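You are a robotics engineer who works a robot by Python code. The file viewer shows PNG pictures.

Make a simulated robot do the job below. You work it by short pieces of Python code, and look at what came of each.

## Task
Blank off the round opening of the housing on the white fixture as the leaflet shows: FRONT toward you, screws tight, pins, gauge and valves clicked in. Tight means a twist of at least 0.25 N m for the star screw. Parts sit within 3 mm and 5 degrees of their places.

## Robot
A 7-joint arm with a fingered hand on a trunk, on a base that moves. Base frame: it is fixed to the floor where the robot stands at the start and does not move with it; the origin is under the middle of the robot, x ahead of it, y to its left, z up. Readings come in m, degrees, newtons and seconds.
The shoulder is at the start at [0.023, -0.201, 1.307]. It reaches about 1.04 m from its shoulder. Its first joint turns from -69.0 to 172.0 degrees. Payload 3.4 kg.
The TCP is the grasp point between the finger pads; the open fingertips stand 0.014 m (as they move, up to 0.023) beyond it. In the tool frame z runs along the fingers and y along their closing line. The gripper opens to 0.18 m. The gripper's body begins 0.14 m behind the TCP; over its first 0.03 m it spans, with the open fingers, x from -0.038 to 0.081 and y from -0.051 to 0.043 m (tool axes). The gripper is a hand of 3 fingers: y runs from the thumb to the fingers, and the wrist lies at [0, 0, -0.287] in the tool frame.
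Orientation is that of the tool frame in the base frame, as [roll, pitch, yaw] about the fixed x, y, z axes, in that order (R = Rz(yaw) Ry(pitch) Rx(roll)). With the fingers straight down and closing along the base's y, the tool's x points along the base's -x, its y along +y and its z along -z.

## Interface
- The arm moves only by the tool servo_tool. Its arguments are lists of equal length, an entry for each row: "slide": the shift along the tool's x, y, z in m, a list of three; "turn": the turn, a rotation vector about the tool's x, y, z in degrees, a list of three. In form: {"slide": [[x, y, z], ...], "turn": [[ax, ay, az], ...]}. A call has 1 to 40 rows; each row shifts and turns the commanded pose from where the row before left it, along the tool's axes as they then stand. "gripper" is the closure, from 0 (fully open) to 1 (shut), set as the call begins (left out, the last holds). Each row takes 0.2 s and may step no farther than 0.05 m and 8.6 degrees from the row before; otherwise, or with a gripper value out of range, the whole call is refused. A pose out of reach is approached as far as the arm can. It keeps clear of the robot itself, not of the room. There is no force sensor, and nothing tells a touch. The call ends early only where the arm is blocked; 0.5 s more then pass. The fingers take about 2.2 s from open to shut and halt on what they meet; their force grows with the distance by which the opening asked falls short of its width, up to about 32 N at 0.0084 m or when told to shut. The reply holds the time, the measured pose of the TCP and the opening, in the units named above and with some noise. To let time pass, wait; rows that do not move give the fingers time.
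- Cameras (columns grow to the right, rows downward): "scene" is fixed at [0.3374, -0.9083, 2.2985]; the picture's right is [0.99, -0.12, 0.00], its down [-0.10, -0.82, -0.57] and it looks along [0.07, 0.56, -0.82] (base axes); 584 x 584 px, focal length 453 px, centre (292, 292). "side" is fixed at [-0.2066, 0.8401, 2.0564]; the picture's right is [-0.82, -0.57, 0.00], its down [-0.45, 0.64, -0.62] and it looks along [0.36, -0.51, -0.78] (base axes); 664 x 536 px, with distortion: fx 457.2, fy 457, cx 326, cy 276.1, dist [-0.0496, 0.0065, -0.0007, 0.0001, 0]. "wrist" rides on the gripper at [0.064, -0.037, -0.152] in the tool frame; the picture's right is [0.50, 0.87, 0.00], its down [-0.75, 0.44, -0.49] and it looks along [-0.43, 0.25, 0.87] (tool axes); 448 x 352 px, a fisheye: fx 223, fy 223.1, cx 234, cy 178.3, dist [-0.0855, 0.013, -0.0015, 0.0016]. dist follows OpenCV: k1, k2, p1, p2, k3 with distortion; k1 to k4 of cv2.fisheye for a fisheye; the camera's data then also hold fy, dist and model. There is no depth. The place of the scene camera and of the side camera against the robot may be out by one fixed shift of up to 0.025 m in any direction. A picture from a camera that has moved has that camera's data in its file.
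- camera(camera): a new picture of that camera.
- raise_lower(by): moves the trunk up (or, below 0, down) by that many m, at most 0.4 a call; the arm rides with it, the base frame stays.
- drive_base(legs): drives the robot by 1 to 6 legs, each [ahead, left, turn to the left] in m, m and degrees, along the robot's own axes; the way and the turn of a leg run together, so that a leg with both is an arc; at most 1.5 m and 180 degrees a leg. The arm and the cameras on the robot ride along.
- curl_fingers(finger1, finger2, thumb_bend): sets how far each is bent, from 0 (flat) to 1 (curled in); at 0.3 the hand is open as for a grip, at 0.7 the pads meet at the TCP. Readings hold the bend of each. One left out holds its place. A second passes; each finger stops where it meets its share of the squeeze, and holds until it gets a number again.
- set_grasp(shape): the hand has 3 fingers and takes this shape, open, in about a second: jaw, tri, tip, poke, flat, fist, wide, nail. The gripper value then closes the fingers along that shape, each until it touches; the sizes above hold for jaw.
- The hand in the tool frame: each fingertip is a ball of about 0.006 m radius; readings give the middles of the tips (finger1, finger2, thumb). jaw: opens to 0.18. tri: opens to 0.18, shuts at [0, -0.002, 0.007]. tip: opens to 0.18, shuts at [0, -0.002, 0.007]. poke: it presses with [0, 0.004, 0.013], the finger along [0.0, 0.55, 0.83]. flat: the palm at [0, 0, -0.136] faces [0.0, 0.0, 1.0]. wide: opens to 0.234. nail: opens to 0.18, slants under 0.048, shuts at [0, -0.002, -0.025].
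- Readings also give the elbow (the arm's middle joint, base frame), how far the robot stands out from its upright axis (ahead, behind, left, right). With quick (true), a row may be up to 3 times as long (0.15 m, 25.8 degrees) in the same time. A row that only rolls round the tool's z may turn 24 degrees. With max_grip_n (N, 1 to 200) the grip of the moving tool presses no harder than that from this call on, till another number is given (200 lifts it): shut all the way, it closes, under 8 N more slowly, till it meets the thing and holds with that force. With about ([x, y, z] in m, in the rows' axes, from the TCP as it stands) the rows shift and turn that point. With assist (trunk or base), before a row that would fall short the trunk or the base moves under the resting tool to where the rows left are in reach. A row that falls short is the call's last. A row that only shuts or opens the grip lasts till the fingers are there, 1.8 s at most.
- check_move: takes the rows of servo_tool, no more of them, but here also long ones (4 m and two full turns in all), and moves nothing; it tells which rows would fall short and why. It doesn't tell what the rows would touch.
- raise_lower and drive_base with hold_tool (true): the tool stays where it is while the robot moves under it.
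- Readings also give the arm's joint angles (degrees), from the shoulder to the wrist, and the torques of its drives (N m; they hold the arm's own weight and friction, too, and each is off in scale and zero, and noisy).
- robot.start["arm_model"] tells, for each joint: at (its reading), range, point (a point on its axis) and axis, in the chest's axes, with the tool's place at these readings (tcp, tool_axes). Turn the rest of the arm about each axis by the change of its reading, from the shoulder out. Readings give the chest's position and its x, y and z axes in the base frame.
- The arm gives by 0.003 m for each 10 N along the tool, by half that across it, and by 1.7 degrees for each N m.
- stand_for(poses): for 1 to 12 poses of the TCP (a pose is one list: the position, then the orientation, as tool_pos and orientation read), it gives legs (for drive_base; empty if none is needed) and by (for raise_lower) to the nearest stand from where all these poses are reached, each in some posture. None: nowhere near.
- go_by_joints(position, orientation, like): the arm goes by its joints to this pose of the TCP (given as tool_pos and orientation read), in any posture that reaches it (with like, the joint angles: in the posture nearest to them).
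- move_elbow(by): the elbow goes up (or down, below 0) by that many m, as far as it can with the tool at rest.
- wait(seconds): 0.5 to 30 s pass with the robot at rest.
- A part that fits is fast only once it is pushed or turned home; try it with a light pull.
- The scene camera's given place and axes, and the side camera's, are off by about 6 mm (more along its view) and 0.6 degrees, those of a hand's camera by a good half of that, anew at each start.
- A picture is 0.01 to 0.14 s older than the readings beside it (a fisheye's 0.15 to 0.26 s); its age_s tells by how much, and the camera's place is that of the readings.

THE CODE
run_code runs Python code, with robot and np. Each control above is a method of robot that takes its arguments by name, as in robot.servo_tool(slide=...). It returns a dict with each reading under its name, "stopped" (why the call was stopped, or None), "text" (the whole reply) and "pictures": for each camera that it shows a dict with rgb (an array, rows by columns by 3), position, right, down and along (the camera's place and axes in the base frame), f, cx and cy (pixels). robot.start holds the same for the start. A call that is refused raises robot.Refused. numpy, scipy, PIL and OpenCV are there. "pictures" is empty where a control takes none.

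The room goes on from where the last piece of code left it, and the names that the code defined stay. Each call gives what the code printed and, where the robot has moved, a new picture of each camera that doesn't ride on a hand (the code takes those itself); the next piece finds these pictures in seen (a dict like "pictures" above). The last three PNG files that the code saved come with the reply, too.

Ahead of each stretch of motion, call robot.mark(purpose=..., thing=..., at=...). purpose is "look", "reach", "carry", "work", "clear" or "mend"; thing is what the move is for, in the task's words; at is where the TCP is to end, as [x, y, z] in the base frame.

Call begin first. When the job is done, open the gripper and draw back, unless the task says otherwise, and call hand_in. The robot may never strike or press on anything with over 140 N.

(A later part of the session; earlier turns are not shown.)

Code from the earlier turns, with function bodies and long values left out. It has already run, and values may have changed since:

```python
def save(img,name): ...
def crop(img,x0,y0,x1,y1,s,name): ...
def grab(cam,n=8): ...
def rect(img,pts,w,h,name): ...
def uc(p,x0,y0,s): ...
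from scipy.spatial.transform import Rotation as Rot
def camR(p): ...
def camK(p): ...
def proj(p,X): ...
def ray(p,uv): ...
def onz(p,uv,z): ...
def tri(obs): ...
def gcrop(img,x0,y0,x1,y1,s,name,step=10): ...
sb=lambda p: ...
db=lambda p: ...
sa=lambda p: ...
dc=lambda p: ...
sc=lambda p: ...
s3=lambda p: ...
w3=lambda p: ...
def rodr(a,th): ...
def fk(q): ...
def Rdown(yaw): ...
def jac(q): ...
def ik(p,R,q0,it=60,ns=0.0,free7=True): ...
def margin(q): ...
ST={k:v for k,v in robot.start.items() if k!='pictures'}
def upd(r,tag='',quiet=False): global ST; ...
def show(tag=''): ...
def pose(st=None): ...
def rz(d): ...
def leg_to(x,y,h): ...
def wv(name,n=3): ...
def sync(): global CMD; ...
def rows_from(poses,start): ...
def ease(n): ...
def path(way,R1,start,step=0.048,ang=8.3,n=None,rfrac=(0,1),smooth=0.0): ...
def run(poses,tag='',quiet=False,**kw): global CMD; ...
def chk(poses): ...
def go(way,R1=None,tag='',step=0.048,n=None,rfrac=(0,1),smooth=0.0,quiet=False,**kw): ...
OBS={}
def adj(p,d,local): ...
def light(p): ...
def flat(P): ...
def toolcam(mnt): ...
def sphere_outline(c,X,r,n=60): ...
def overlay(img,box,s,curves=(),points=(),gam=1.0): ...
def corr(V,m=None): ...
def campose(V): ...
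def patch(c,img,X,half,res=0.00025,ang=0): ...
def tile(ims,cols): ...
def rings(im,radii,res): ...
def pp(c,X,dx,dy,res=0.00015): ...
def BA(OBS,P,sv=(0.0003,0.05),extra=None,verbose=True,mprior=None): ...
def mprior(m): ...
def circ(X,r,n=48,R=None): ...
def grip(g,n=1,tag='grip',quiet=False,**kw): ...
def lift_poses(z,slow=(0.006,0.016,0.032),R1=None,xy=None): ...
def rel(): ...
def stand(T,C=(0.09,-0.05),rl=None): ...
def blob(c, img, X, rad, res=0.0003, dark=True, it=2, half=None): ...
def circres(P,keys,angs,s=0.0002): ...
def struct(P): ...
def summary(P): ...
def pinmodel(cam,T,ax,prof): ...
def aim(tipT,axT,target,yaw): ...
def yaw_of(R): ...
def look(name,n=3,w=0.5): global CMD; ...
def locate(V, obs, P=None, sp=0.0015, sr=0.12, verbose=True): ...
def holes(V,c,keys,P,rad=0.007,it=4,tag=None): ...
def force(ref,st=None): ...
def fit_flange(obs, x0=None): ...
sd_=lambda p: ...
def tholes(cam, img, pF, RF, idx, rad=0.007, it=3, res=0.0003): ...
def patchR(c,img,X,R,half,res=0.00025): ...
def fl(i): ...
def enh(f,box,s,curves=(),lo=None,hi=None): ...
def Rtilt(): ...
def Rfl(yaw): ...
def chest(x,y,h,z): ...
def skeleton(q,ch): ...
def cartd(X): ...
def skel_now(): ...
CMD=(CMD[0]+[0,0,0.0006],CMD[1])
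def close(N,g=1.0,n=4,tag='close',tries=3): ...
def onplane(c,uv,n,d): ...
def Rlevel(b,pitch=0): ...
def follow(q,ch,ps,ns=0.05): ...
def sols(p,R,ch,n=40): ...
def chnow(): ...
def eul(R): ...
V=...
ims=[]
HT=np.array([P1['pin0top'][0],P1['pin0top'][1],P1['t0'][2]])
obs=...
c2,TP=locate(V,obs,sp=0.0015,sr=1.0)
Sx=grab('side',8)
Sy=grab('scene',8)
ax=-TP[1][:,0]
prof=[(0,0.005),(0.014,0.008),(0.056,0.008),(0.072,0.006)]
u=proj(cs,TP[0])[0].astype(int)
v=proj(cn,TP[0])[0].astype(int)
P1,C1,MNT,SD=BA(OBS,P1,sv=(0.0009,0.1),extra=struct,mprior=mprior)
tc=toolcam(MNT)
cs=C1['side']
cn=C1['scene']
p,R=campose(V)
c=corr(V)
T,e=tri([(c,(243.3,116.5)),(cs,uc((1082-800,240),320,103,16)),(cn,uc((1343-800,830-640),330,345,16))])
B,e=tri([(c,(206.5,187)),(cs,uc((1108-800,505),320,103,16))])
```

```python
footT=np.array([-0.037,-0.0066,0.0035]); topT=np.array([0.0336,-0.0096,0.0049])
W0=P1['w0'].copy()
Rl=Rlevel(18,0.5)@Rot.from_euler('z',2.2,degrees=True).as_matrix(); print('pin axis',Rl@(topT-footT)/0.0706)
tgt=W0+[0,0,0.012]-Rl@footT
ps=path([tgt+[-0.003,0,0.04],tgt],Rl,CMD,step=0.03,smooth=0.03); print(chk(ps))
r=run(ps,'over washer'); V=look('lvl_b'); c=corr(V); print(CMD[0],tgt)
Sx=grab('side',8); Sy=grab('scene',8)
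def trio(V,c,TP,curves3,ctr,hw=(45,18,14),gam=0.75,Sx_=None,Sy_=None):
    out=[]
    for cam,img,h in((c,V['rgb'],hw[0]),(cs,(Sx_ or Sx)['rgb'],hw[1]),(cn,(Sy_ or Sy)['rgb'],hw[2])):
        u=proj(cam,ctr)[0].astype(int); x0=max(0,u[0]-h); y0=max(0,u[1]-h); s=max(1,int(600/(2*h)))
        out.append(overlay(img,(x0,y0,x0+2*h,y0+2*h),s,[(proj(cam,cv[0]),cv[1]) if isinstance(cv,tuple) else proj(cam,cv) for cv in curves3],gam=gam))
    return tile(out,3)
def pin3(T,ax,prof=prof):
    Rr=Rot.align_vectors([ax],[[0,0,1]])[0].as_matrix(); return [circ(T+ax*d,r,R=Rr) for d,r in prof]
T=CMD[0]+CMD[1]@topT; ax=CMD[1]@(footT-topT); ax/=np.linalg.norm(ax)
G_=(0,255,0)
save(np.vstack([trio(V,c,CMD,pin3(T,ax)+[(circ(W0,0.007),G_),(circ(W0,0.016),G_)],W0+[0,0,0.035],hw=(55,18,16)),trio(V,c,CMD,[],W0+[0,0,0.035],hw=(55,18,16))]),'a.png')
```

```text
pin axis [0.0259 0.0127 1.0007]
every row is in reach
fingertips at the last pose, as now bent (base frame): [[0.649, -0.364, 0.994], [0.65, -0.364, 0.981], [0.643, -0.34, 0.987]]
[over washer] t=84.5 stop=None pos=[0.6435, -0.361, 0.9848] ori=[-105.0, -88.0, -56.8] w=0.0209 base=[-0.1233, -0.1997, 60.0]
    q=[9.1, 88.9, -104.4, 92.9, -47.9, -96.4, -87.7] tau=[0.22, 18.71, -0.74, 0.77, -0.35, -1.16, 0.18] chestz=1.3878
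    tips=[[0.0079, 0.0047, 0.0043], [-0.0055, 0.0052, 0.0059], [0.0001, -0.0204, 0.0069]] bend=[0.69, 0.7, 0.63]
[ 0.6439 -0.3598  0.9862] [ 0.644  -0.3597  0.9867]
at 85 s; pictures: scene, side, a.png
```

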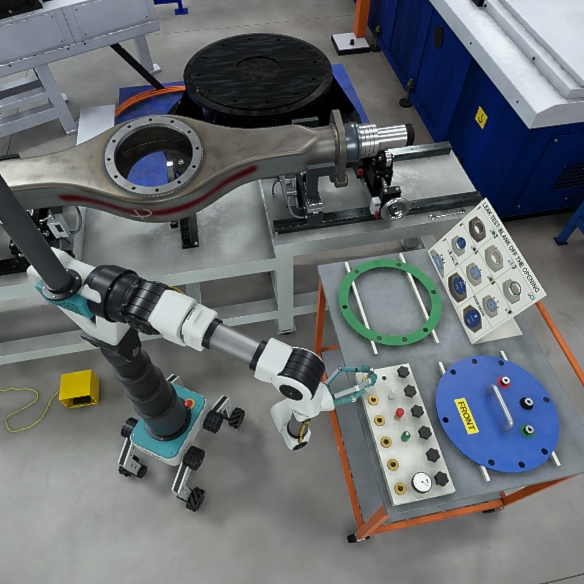

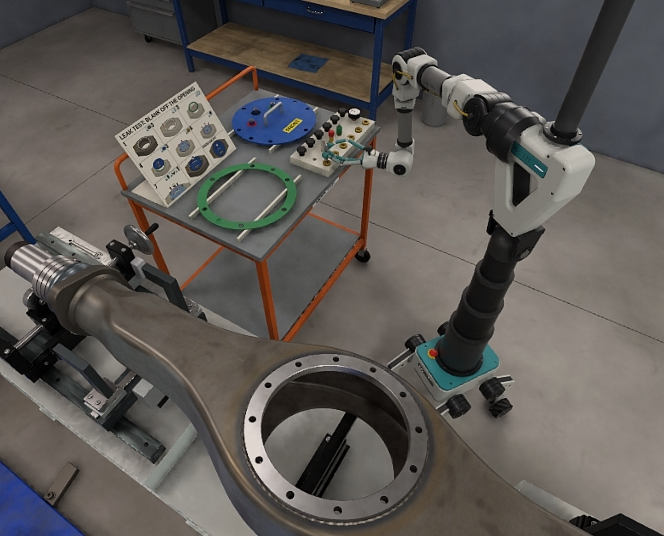

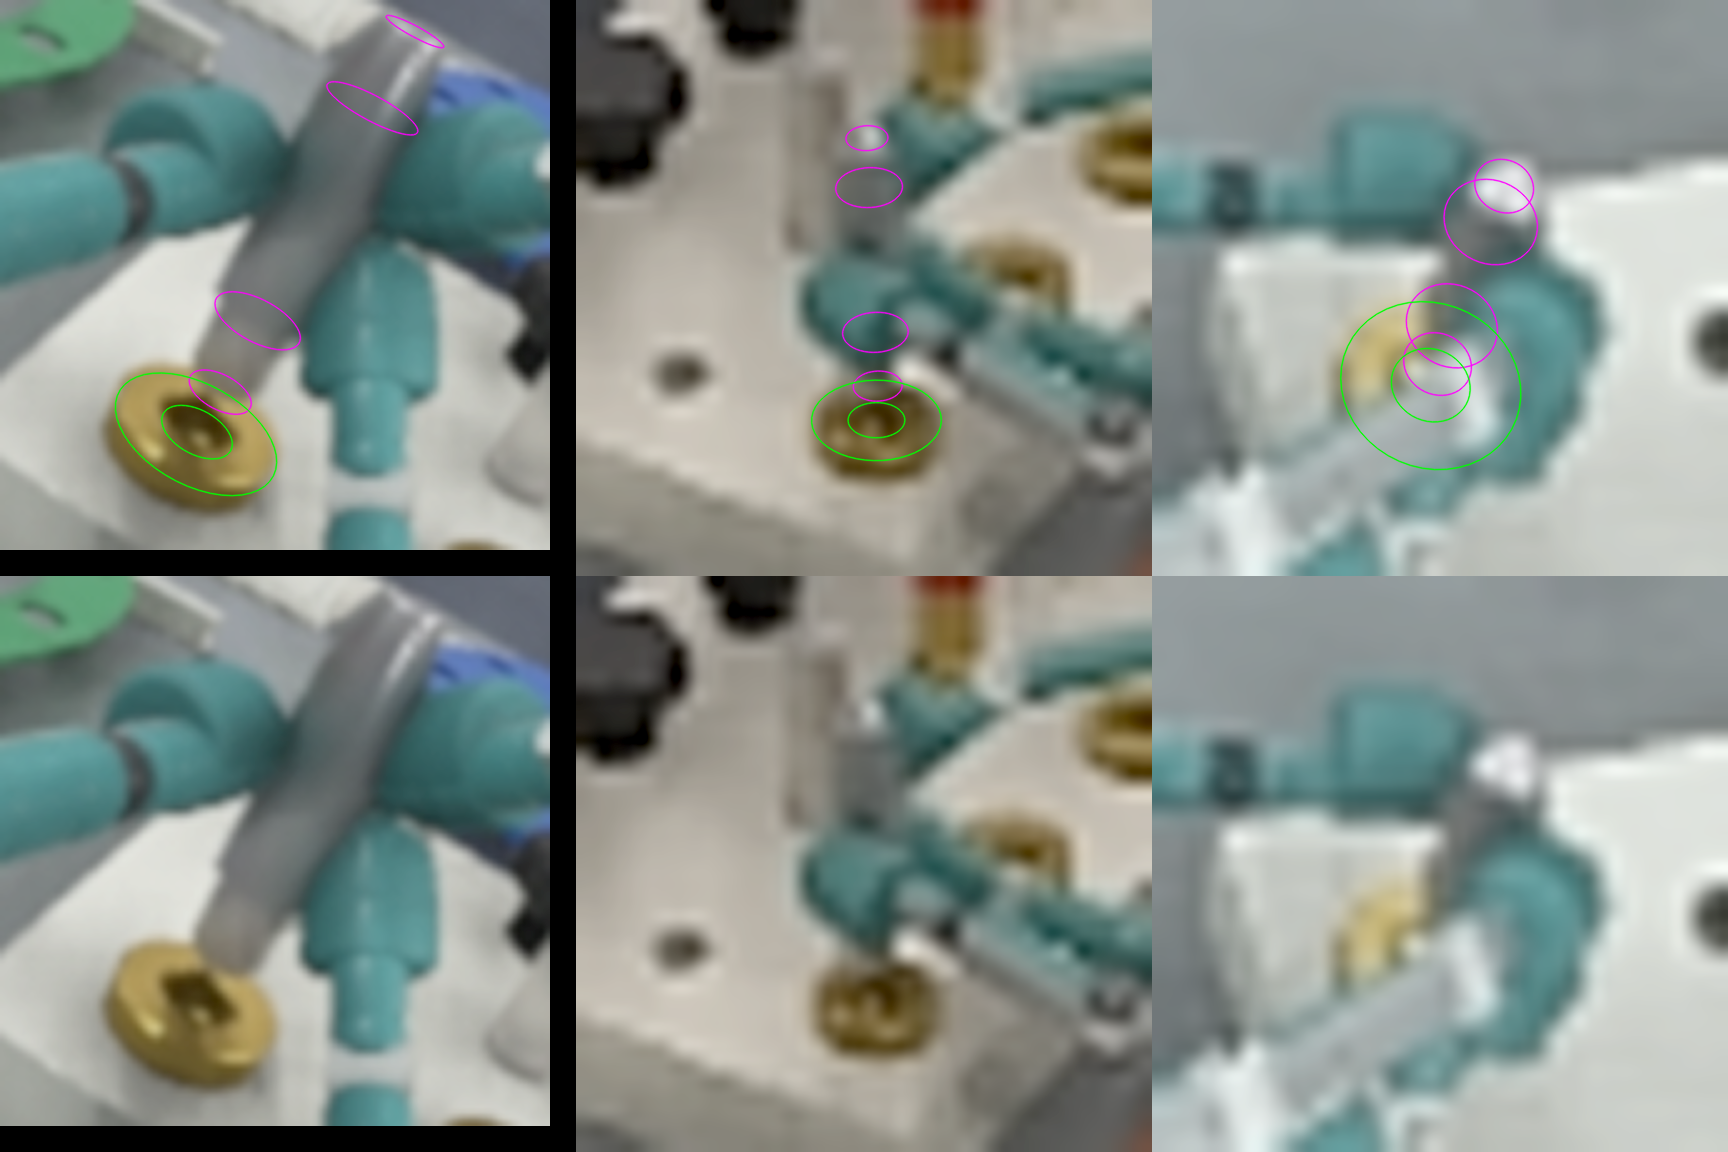

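```python
REF=dict(ST); p,R=CMD
r=run([(p+[0,0,-d],R) for d in (0.006,0.011,0.0145,0.017)],'into washer'); print(force(REF))
V=wv('tmp',3); c=corr(V); TP=campose(V); print(TP[0])
T=TP[0]+TP[1]@topT
save(overlay(V['rgb'],(170,105,280,225),8,[proj(c,x) for x in pin3(T,ax)]+[(proj(c,circ(W0,0.016)),G_)],gam=0.8),'a.png')
```

```text
[into washer] t=86.1 stop=None pos=[0.6437, -0.3602, 0.9755] ori=[-85.4, -88.0, -76.5] w=0.0213 base=[-0.1234, -0.1997, 60.0]
    q=[8.8, 86.6, -104.2, 90.2, -47.3, -96.8, -87.0] tau=[-3.05, 13.96, -3.44, 1.3, 0.27, 2.56, 0.13] chestz=1.3875
    tips=[[0.0109, 0.0039, 0.0052], [-0.0024, 0.0036, 0.0048], [-0.0001, -0.0214, 0.0075]] bend=[0.69, 0.71, 0.63]
[-3.76  0.89 12.96  0.04  0.04 -0.08]
[ 0.6434 -0.3585  0.9761]
at 86 s; pictures: scene, side, a.png
```

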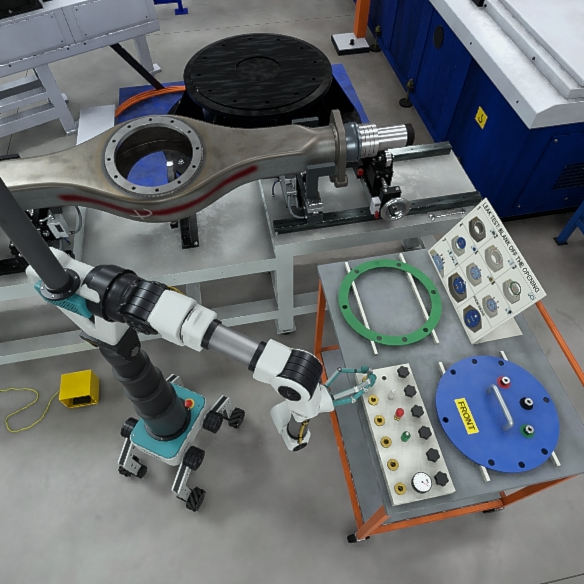

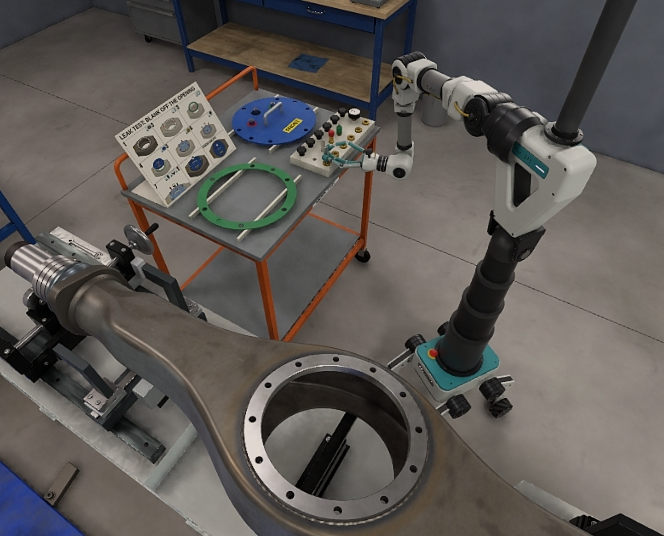

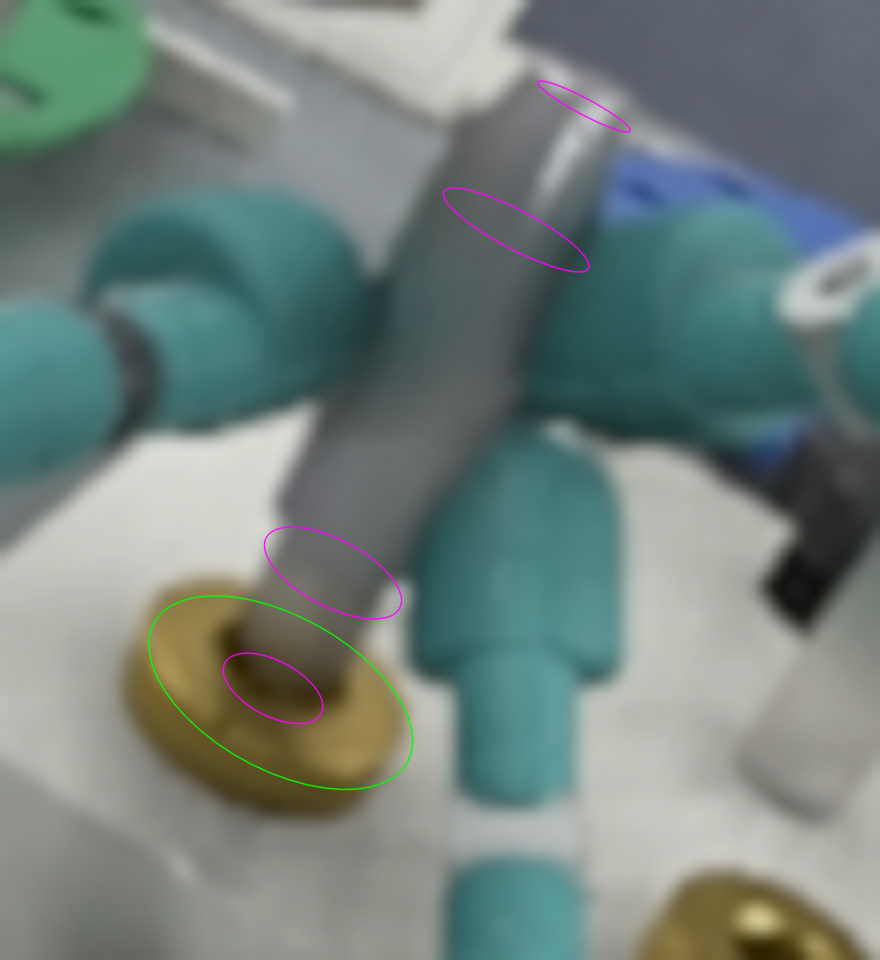

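```python
zt=R[:,2].copy(); zt[2]=0
r=run([(p+[0,0,-0.010],R),(p+[0,0,-0.0055]-zt*0.001,R),(p+[0,0,-0.0055]-zt*0.0025,R)],'unload'); print(force(REF))
cmd=CMD; V=look('lvl_c',4); c=corr(V); print(CMD[0],cmd[0])
Wt=W0+[0,0,0.002]
save(np.hstack([overlay(V['rgb'],(180,160,232,215),16,gam=0.8),overlay(V['rgb'],(180,160,232,215),16,[(proj(c,circ(Wt,r_)),G_) for r_ in(0.007,0.016)]+[(proj(c,circ(Wt-[0,0,0.008],0.016)),G_)],gam=0.8)]),'a.png')
```

```text
[unload] t=87.7 stop=None pos=[0.6413, -0.3618, 0.9808] ori=[-105.8, -88.0, -56.2] w=0.0211 base=[-0.1233, -0.1997, 60.0]
    q=[8.5, 88.2, -104.2, 92.5, -47.7, -96.8, -87.5] tau=[-0.6, 18.48, -1.16, 0.09, -0.39, -1.15, 0.23] chestz=1.3873
    tips=[[0.0094, 0.0035, 0.0045], [-0.0053, 0.0045, 0.0066], [-0.0001, -0.0214, 0.0075]] bend=[0.69, 0.7, 0.63]
[-0.03  0.21  0.36 -0.07  0.06  0.02]
[ 0.6408 -0.3621  0.9816] [ 0.6415 -0.3606  0.9807]
at 88 s; pictures: scene, side, a.png
```

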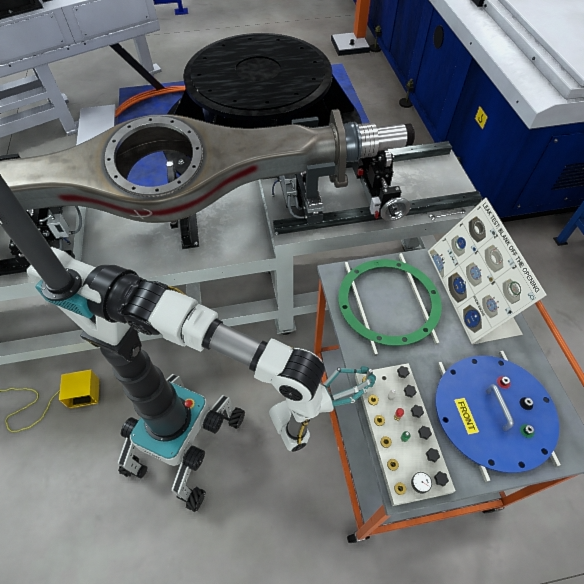

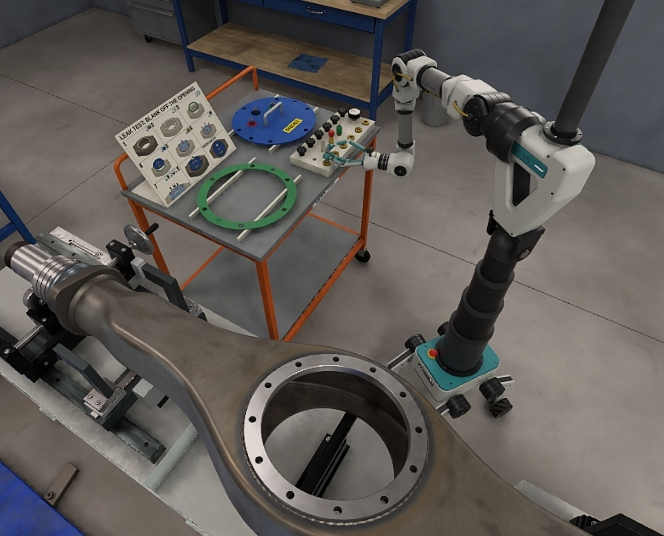

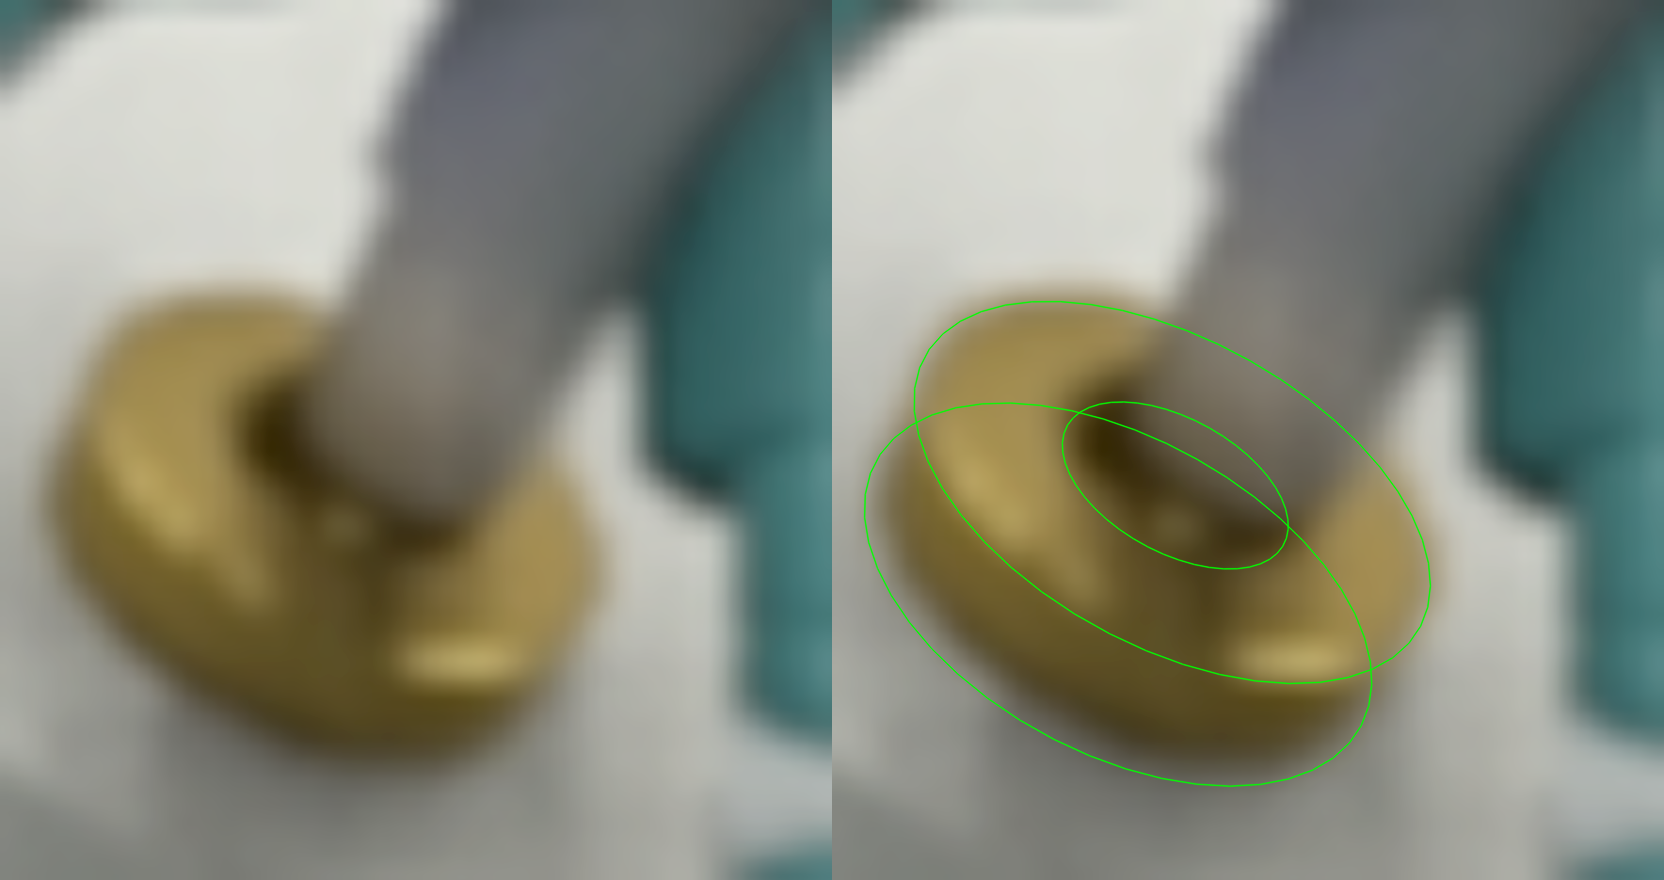

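```python
CMD=cmd; p,R=CMD; yt=R[:,1].copy(); yt[2]=0
p1=p-yt*0.0018-zt*0.0012
r=run([(p1,R),(p1+[0,0,-0.002],R),(p1+[0,0,-0.0045],R),(p1+[0,0,-0.0065],R),(p1+[0,0,-0.0065],R)],'into washer'); print(force(REF),CMD[0])
V=wv('tmp',4); c=corr(V); print(campose(V)[0])
save(overlay(V['rgb'],(180,155,232,210),16,gam=0.8),'a.png')
```

```text
[into washer] t=89.6 stop=None pos=[0.6378, -0.3594, 0.9752] ori=[-106.0, -88.0, -56.1] w=0.0211 base=[-0.1233, -0.1997, 60.0]
    q=[8.4, 87.1, -104.1, 91.8, -47.4, -97.1, -87.8] tau=[-0.57, 18.63, -1.2, 0.14, -0.37, -1.14, 0.22] chestz=1.3873
    tips=[[0.0094, 0.0035, 0.0045], [-0.0053, 0.0045, 0.0066], [-0.0001, -0.0214, 0.0075]] bend=[0.69, 0.7, 0.63]
[-0.08  0.26  0.35 -0.06  0.06  0.02] [ 0.6398 -0.3593  0.9742]
[ 0.6387 -0.3593  0.9736]
at 90 s; pictures: scene, side, a.png
```

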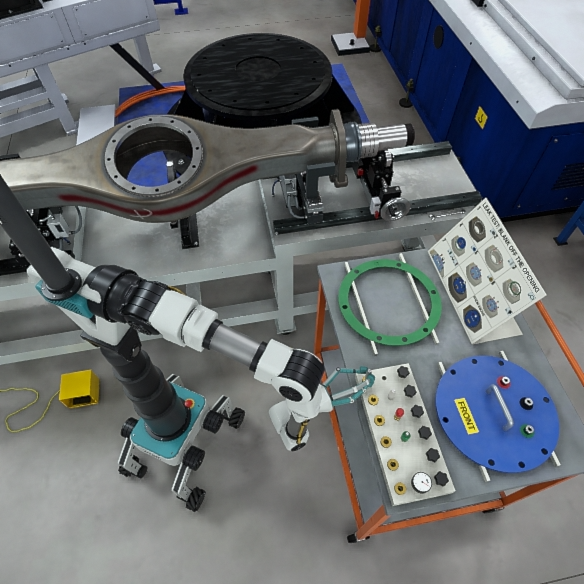

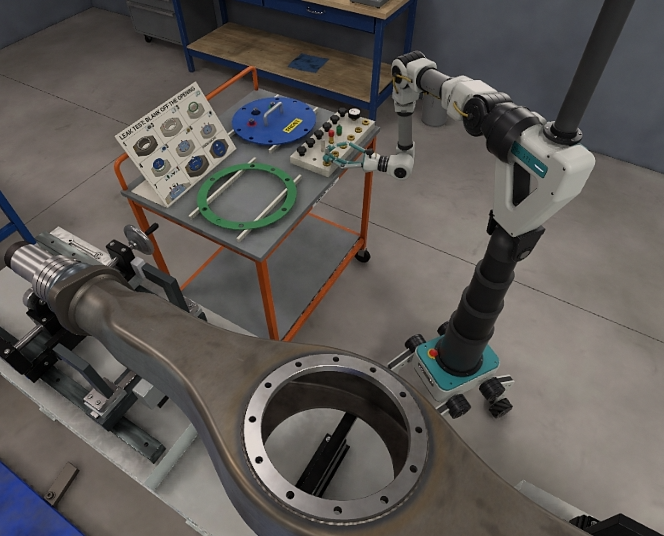

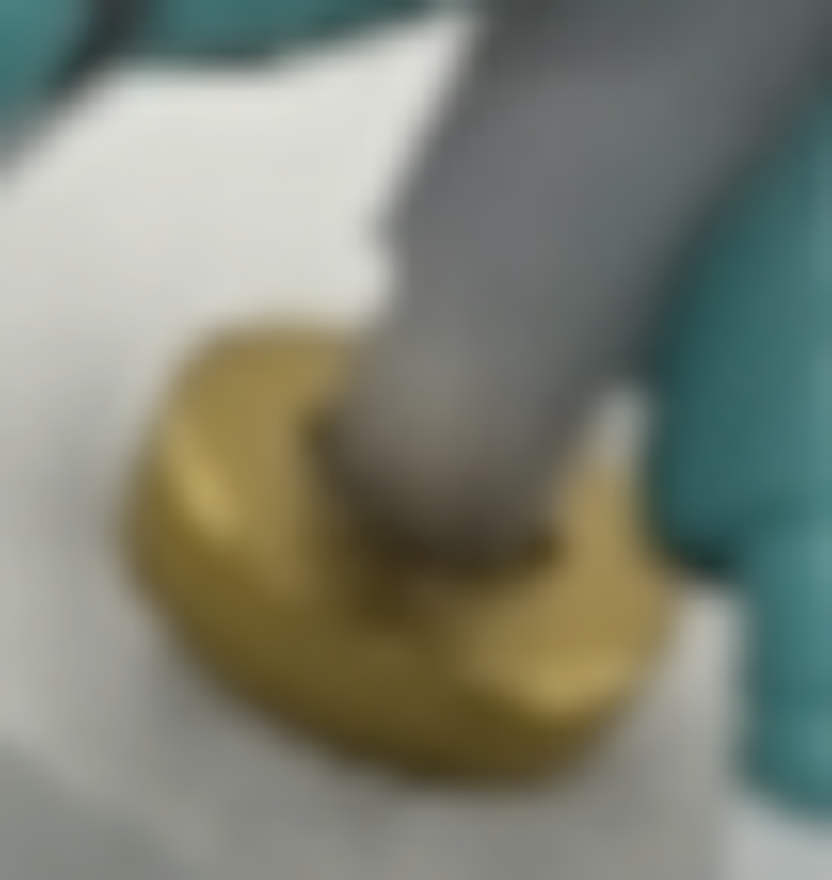

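```python
r=run([(p1+[0,0,-0.009],R),(p1+[0,0,-0.011],R),(p1+[0,0,-0.0115],R)],'stand'); print(force(REF),CMD[0])
V=wv('tmp',3); c=corr(V); print(campose(V)[0])
Sx=grab('side',8); Sy=grab('scene',8)
Wb=np.array([W0[0],W0[1],0.9325])
save(np.vstack([trio(V,c,CMD,pin3(Wb+[0,0,0.072],np.array([0,0,-1.])),W0+[0,0,0.035],hw=(55,18,16)),trio(V,c,CMD,[],W0+[0,0,0.035],hw=(55,18,16))]),'a.png')
```

```text
[stand] t=90.6 stop=None pos=[0.6386, -0.3616, 0.9714] ori=[-108.6, -88.0, -53.6] w=0.021 base=[-0.1233, -0.1997, 60.0]
    q=[8.3, 86.6, -104.1, 91.2, -47.3, -97.0, -87.6] tau=[-0.63, 18.63, -1.6, 0.84, -0.2, -0.28, 0.19] chestz=1.3876
    tips=[[0.0094, 0.0035, 0.0045], [-0.0053, 0.0045, 0.0066], [-0.0001, -0.0214, 0.0075]] bend=[0.69, 0.7, 0.63]
[-1.6   0.16  3.   -0.01 -0.01 -0.02] [ 0.6398 -0.3593  0.9692]
[ 0.6382 -0.3594  0.9707]
at 91 s; pictures: scene, side, a.png
```

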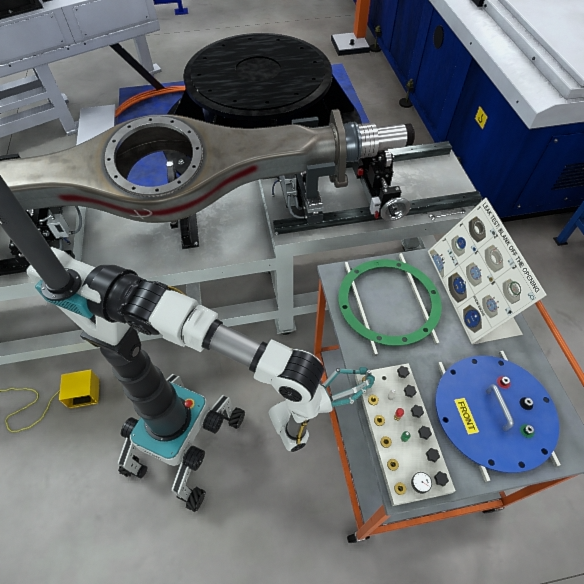

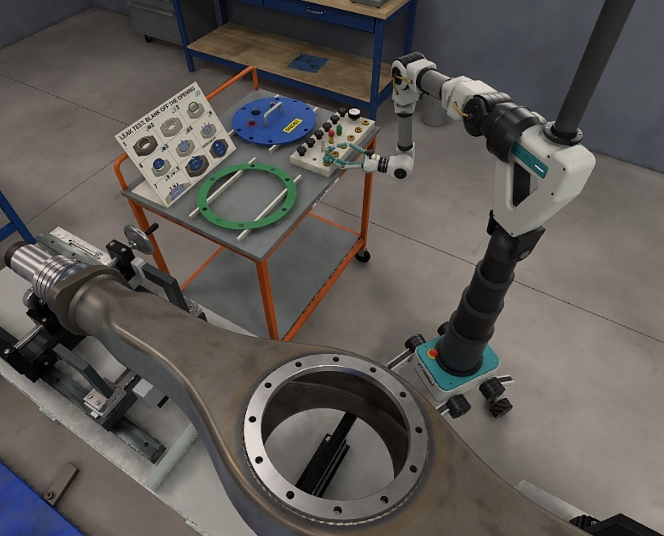

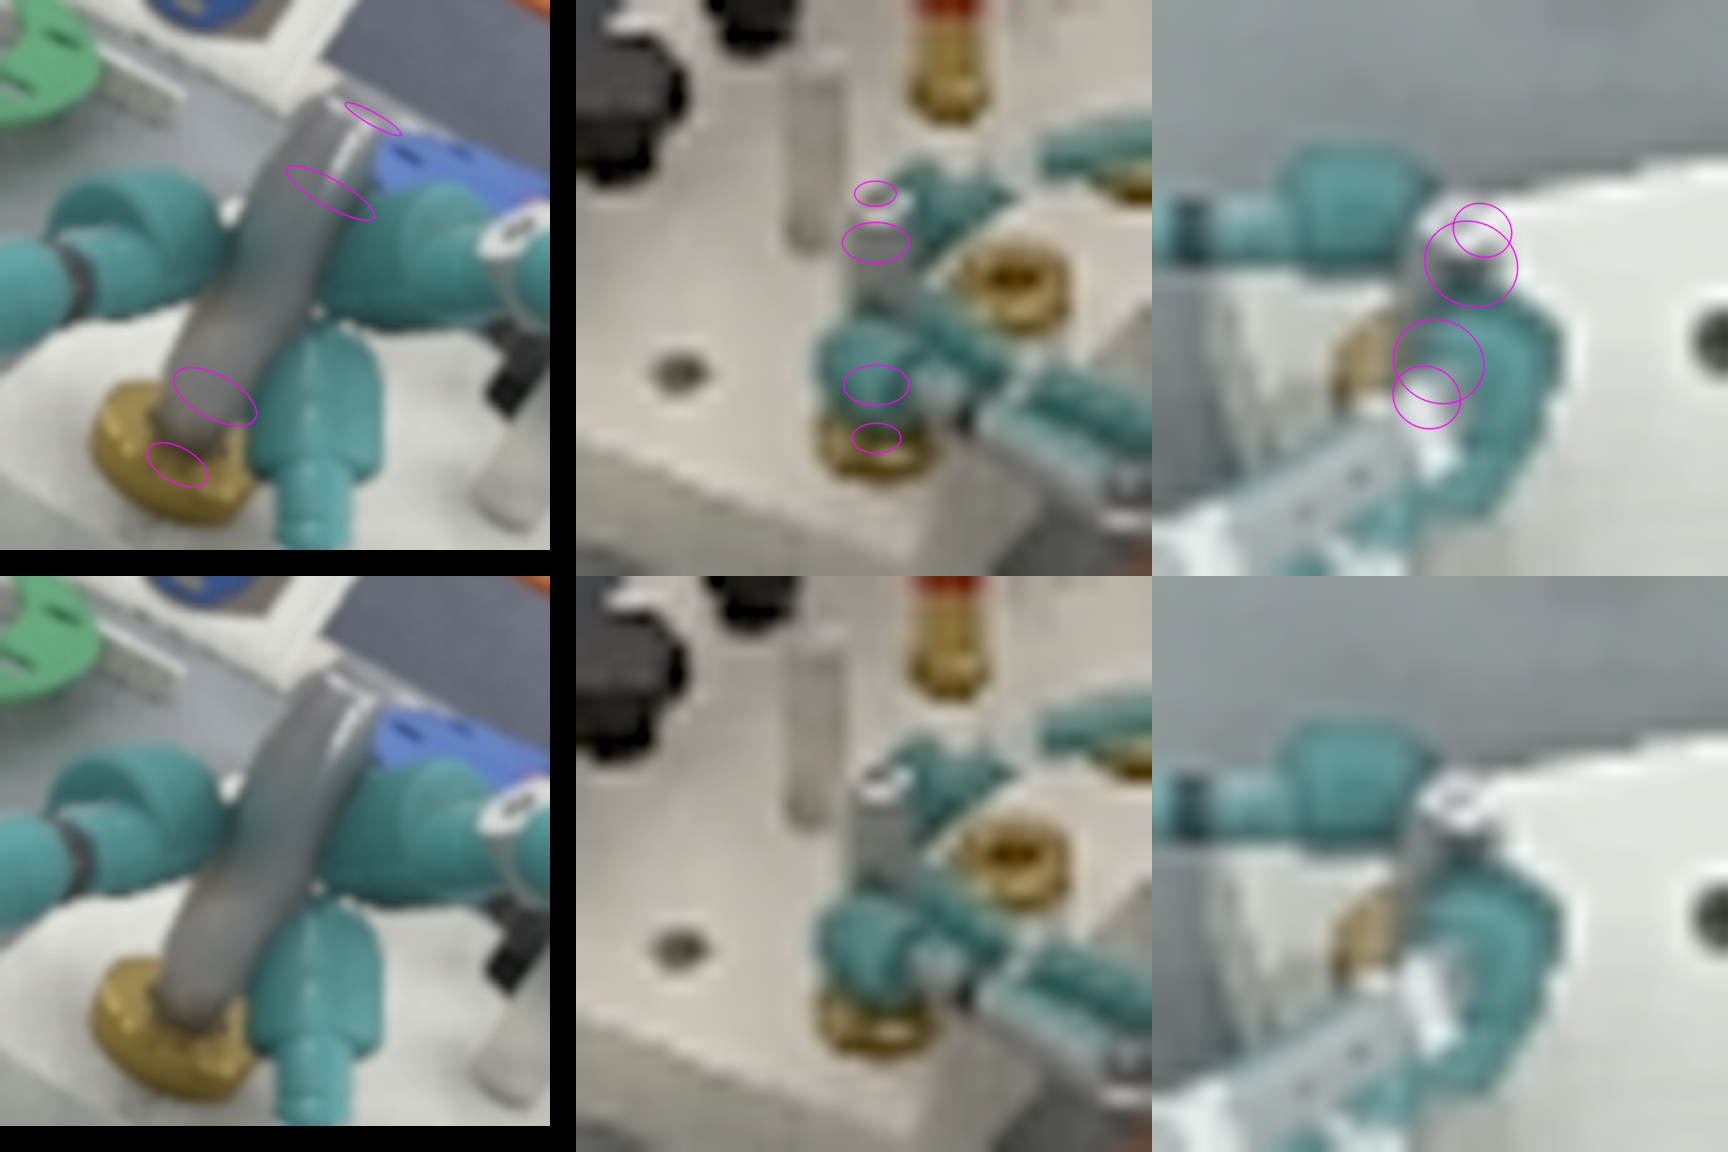

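```python
r=run([(CMD[0]+yt*0.001+zt*0.001+[0,0,0.0005],R)],'straighten',quiet=True)
r=upd(robot.curl_fingers(finger1=0.66,finger2=0.668,thumb_bend=0.605),'release'); print(force(REF))
V=wv('tmp',3); c=corr(V)
save(overlay(V['rgb'],(170,105,280,225),8,[proj(c,x) for x in pin3(Wb+[0,0,0.072],np.array([0,0,-1.]))],gam=0.8),'a.png')
```

```text
[release] t=92.4 stop=None pos=[0.6386, -0.3601, 0.9722] ori=[-109.6, -88.0, -52.7] w=0.0234 base=[-0.1233, -0.1997, 60.0]
    q=[8.3, 86.8, -104.1, 91.1, -47.2, -96.7, -87.4] tau=[-1.02, 17.14, -2.2, 0.83, -0.04, 0.8, 0.25] chestz=1.3865
    tips=[[0.0151, 0.0074, 0.0049], [-0.0047, 0.0048, 0.0038], [0.0002, -0.0273, 0.0065]] bend=[0.66, 0.7, 0.6]
[-3.33  0.33  6.79 -0.06 -0.02 -0.17]
at 93 s; pictures: scene, side, a.png
```

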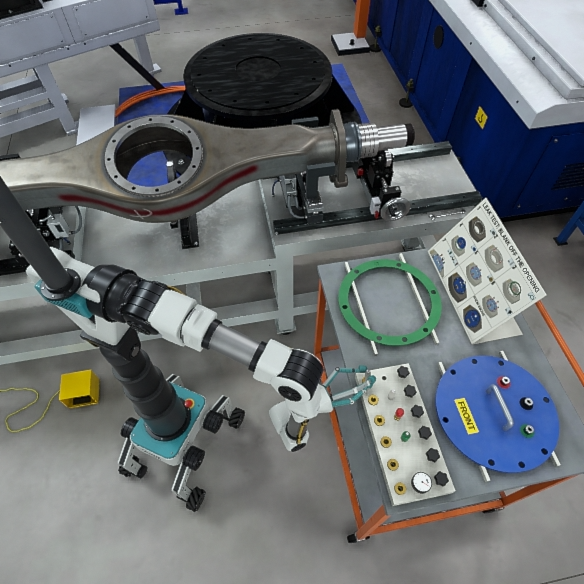

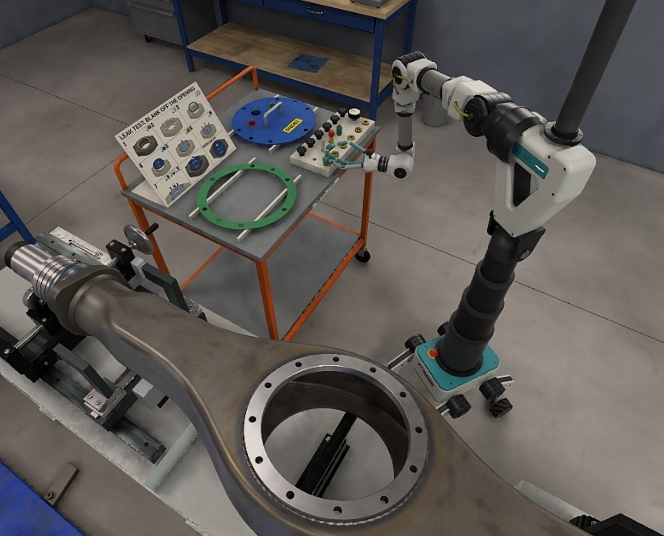

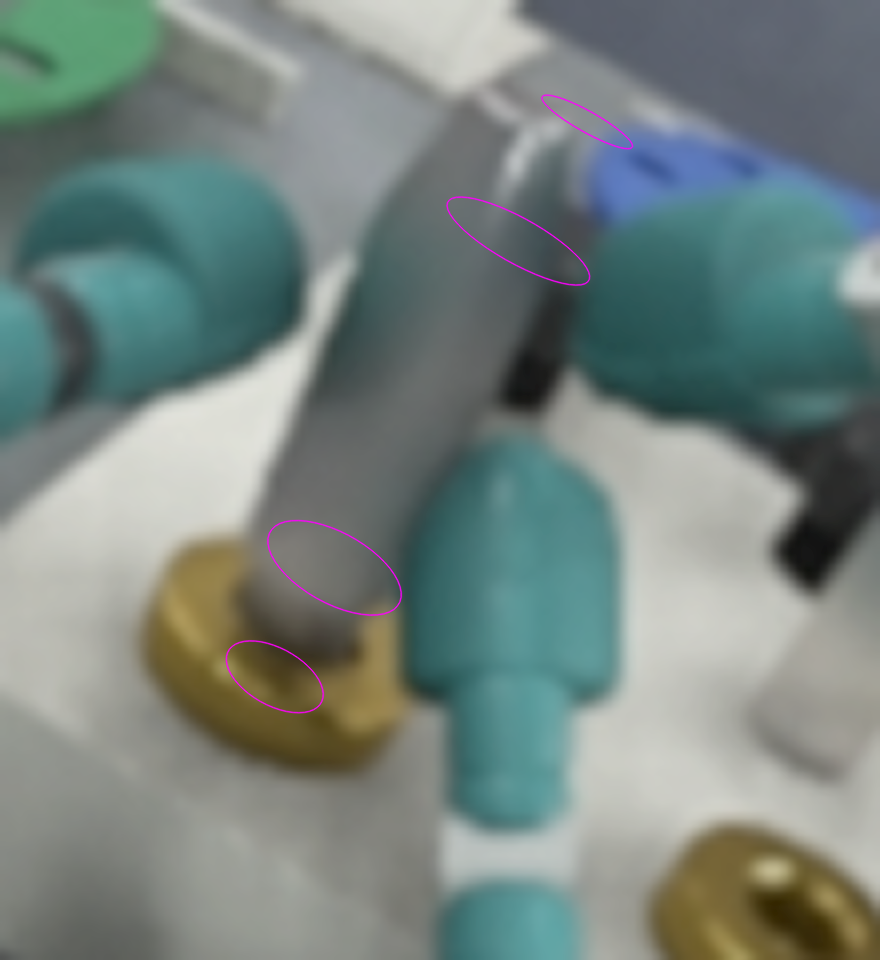

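```python
p,R=CMD
ps=[(p+[0,0,0.003]-yt*0.0005-zt*0.001,R),(p+[0,0,0.006]-yt*0.001-zt*0.006,R),(p+[0,0,0.008]-yt*0.001-zt*0.018,R),(p+[0,0,0.012]-zt*0.04,R)]
ps+=path([p+[0,0,0.06]-zt*0.075,p+[0,0,0.17]-zt*0.07],R,ps[-1],smooth=0.03); print(chk(ps))
r=run(ps,'back')
V=look('lvl_d',3); c=corr(V)
ch=chnow(); qn=np.array(ST['joint angles']); tgt=np.array([0.635,-0.35,1.15]); Rt=Rdown(254)
for q0 in ([14,112,-64,77,-50,53,28],[30,115,-80,77,-50,53,28]):
    q,e=ik(ch[1].T@(tgt-ch[0]),ch[1].T@Rt,q0); print(q.round(0),e)
    print(np.array([skeleton(qn+(q-qn)*t,ch)['tcp'] for t in np.linspace(0,1,9)]).round(2).tolist())
save(overlay(V['rgb'],(100,120,330,320),5,[proj(c,x) for x in pin3(Wb+[0,0,0.072],np.array([0,0,-1.]))],gam=0.8),'a.png')
```

```text
every row is in reach
fingertips at the last pose, as now bent (base frame): [[0.58, -0.389, 1.154], [0.578, -0.386, 1.133], [0.571, -0.354, 1.141]]
[back] t=95.0 stop=None pos=[0.5713, -0.3835, 1.14] ori=[-108.0, -87.9, -54.2] w=0.0237 base=[-0.1233, -0.1997, 60.0]
    q=[3.8, 110.3, -107.3, 119.8, -55.0, -105.0, -88.3] tau=[-1.67, 17.12, -2.16, 1.23, -0.51, -0.82, 0.18] chestz=1.3884
    tips=[[0.0141, 0.0082, 0.0075], [-0.0142, 0.0074, 0.0067], [-0.0001, -0.0295, 0.0073]] bend=[0.66, 0.66, 0.6]
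[ 16. 124. -60.  81. -46.  63.  32.] 3.925419282306807e-10
[[0.57, -0.38, 1.14], [0.61, -0.36, 1.09], [0.65, -0.35, 1.05], [0.68, -0.35, 1.02], [0.69, -0.35, 1.01], [0.7, -0.35, 1.02], [0.69, -0.35, 1.04], [0.67, -0.35, 1.09], [0.63, -0.35, 1.15]]
[ 23. 121. -59.  80. -53.  68.  36.] 3.236456855882105e-12
[[0.57, -0.38, 1.14], [0.61, -0.35, 1.09], [0.64, -0.33, 1.04], [0.67, -0.32, 1.01], [0.69, -0.32, 1.0], [0.7, -0.32, 1.01], [0.69, -0.33, 1.04], [0.67, -0.34, 1.09], [0.63, -0.35, 1.15]]
at 95 s; pictures: scene, side, a.png
```

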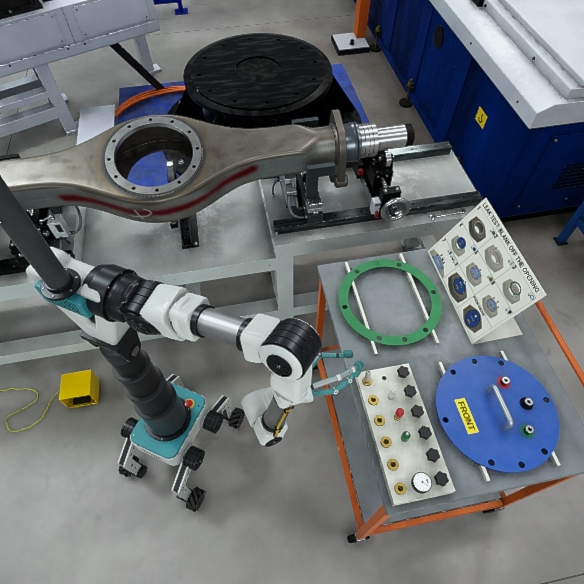

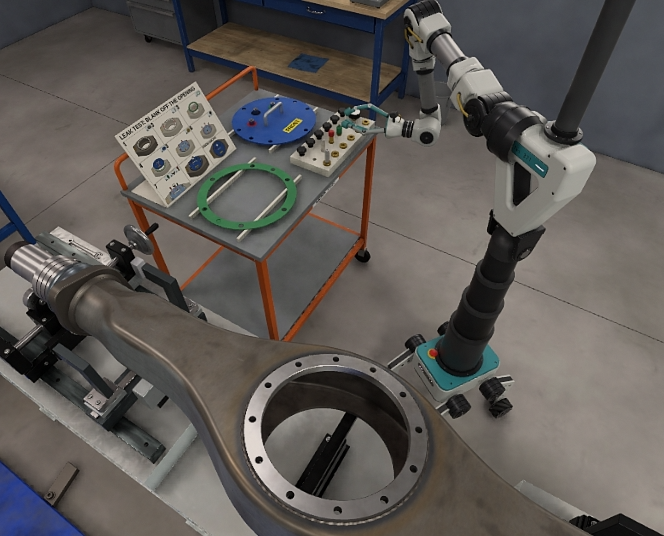

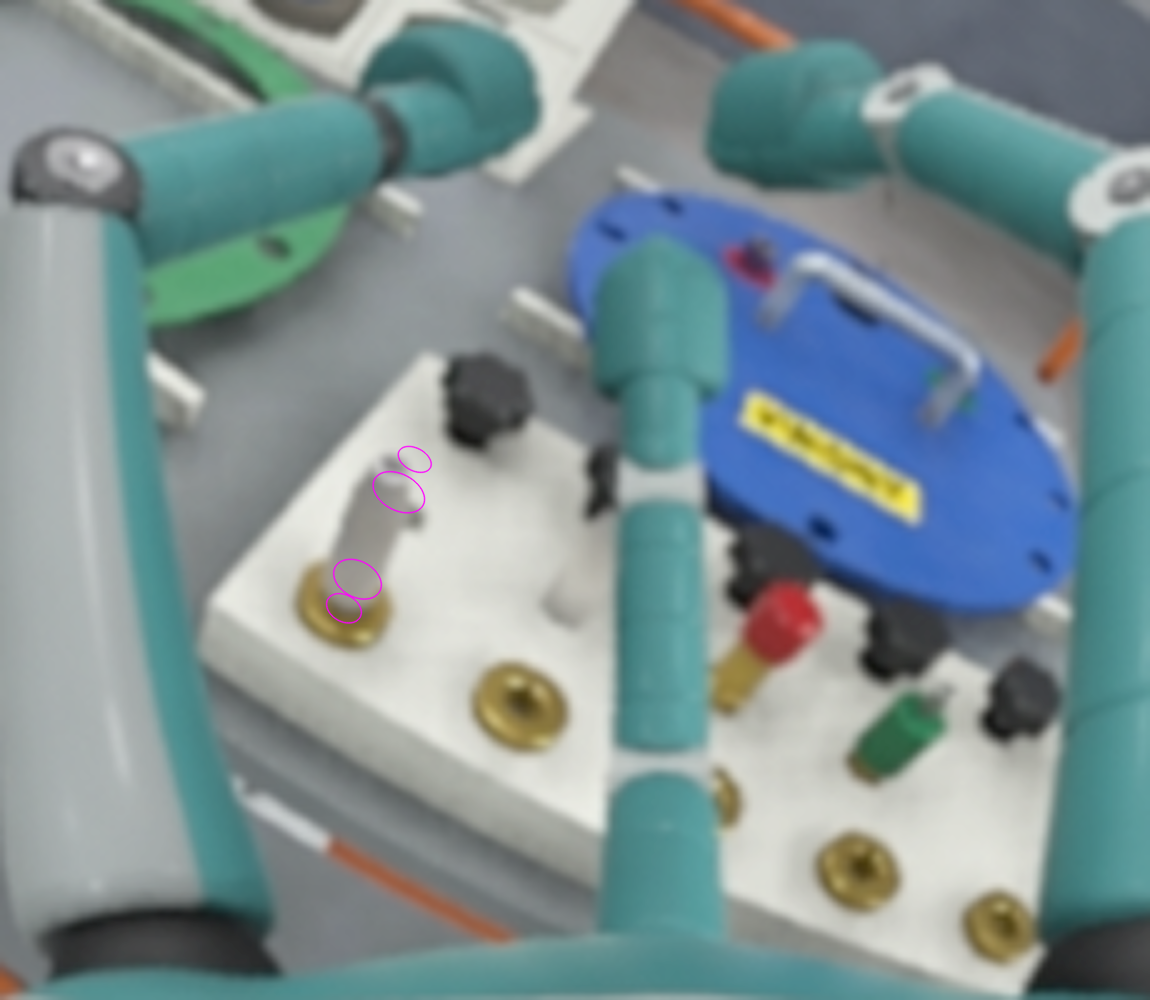

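```python
tgt=np.array([0.60,-0.355,1.27])
q,e=ik(ch[1].T@(tgt-ch[0]),ch[1].T@Rt,[16,130,-60,81,-40,70,32]); print(q.round(0),e)
T_=np.array([skeleton(qn+(q-qn)*t,ch)['tcp'] for t in np.linspace(0,1,9)]); print(T_.round(2).tolist())
if T_[:,2].min()>1.06 and margin(q)>8:
    r=upd(robot.go_by_joints(position=tgt.tolist(),orientation=eul(Rt),like=q.tolist()),'point down'); sync()
    r=go([[0.63,-0.35,1.18],[0.636,-0.348,1.05]],Rt,'over pin',gripper=0.76,smooth=0.05)
    V=look('pin0_r',4); c=corr(V); Sx=grab('side',8); Sy=grab('scene',8)
    save(np.vstack([trio(V,c,CMD,pin3(Wb+[0,0,0.072],np.array([0,0,-1.])),W0+[0,0,0.035],hw=(37,18,15)),trio(V,c,CMD,[],W0+[0,0,0.035],hw=(37,18,15))]),'a.png')
    print([proj(cc,W0+[0,0,0.035])[0].astype(int) for cc in (c,cs,cn)])
```

```text
[ 18. 137. -57.  84. -40.  72.  30.] 3.1135860898934665e-12
[[0.57, -0.38, 1.14], [0.62, -0.37, 1.1], [0.66, -0.36, 1.07], [0.69, -0.36, 1.06], [0.71, -0.36, 1.06], [0.71, -0.36, 1.09], [0.69, -0.36, 1.13], [0.65, -0.36, 1.19], [0.6, -0.35, 1.27]]
at 95 s; pictures: none, as the robot has not moved
```

```python
r=upd(robot.go_by_joints(position=tgt.tolist(),orientation=eul(Rt),like=q.tolist()),'point down'); sync()
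r=go([[0.63,-0.35,1.18],[0.636,-0.348,1.05]],Rt,'over pin',gripper=0.76,smooth=0.05)
V=look('pin0_r',4); c=corr(V); Sx=grab('side',8); Sy=grab('scene',8)
save(np.vstack([trio(V,c,CMD,pin3(Wb+[0,0,0.072],np.array([0,0,-1.])),W0+[0,0,0.035],hw=(37,18,15)),trio(V,c,CMD,[],W0+[0,0,0.035],hw=(37,18,15))]),'a.png')
print([proj(cc,W0+[0,0,0.035])[0].astype(int) for cc in (c,cs,cn)])
```

```text
[point down] t=100.0 stop=None pos=[0.6006, -0.354, 1.2701] ori=[-179.9, -0.1, -106.0] w=0.0237 base=[-0.1233, -0.1997, 60.0]
    q=[19.1, 138.0, -57.3, 85.7, -40.5, 72.1, 31.0] tau=[0.6, 17.14, 4.54, -5.59, 0.48, 0.16, 0.16] chestz=1.3878
    tips=[[0.0141, 0.0082, 0.0075], [-0.0142, 0.0074, 0.0067], [-0.0001, -0.0295, 0.0073]] bend=[0.66, 0.66, 0.6]
[over pin] t=101.8 stop=None pos=[0.6364, -0.3459, 1.0494] ori=[-179.9, -0.1, -106.0] w=0.0442 base=[-0.1233, -0.1997, 60.0]
    q=[12.1, 117.8, -62.9, 82.5, -47.4, 52.0, 34.5] tau=[3.43, 21.19, 3.85, -3.55, 0.23, 0.02, 0.22] chestz=1.3875
    tips=[[0.0247, 0.0137, 0.0074], [-0.0241, 0.0135, 0.0073], [-0.0007, -0.0281, 0.0062]] bend=[0.6, 0.6, 0.6]
[array([225, 125]), array([326, 154]), array([368, 375])]
at 102 s; pictures: scene, side, a.png
```

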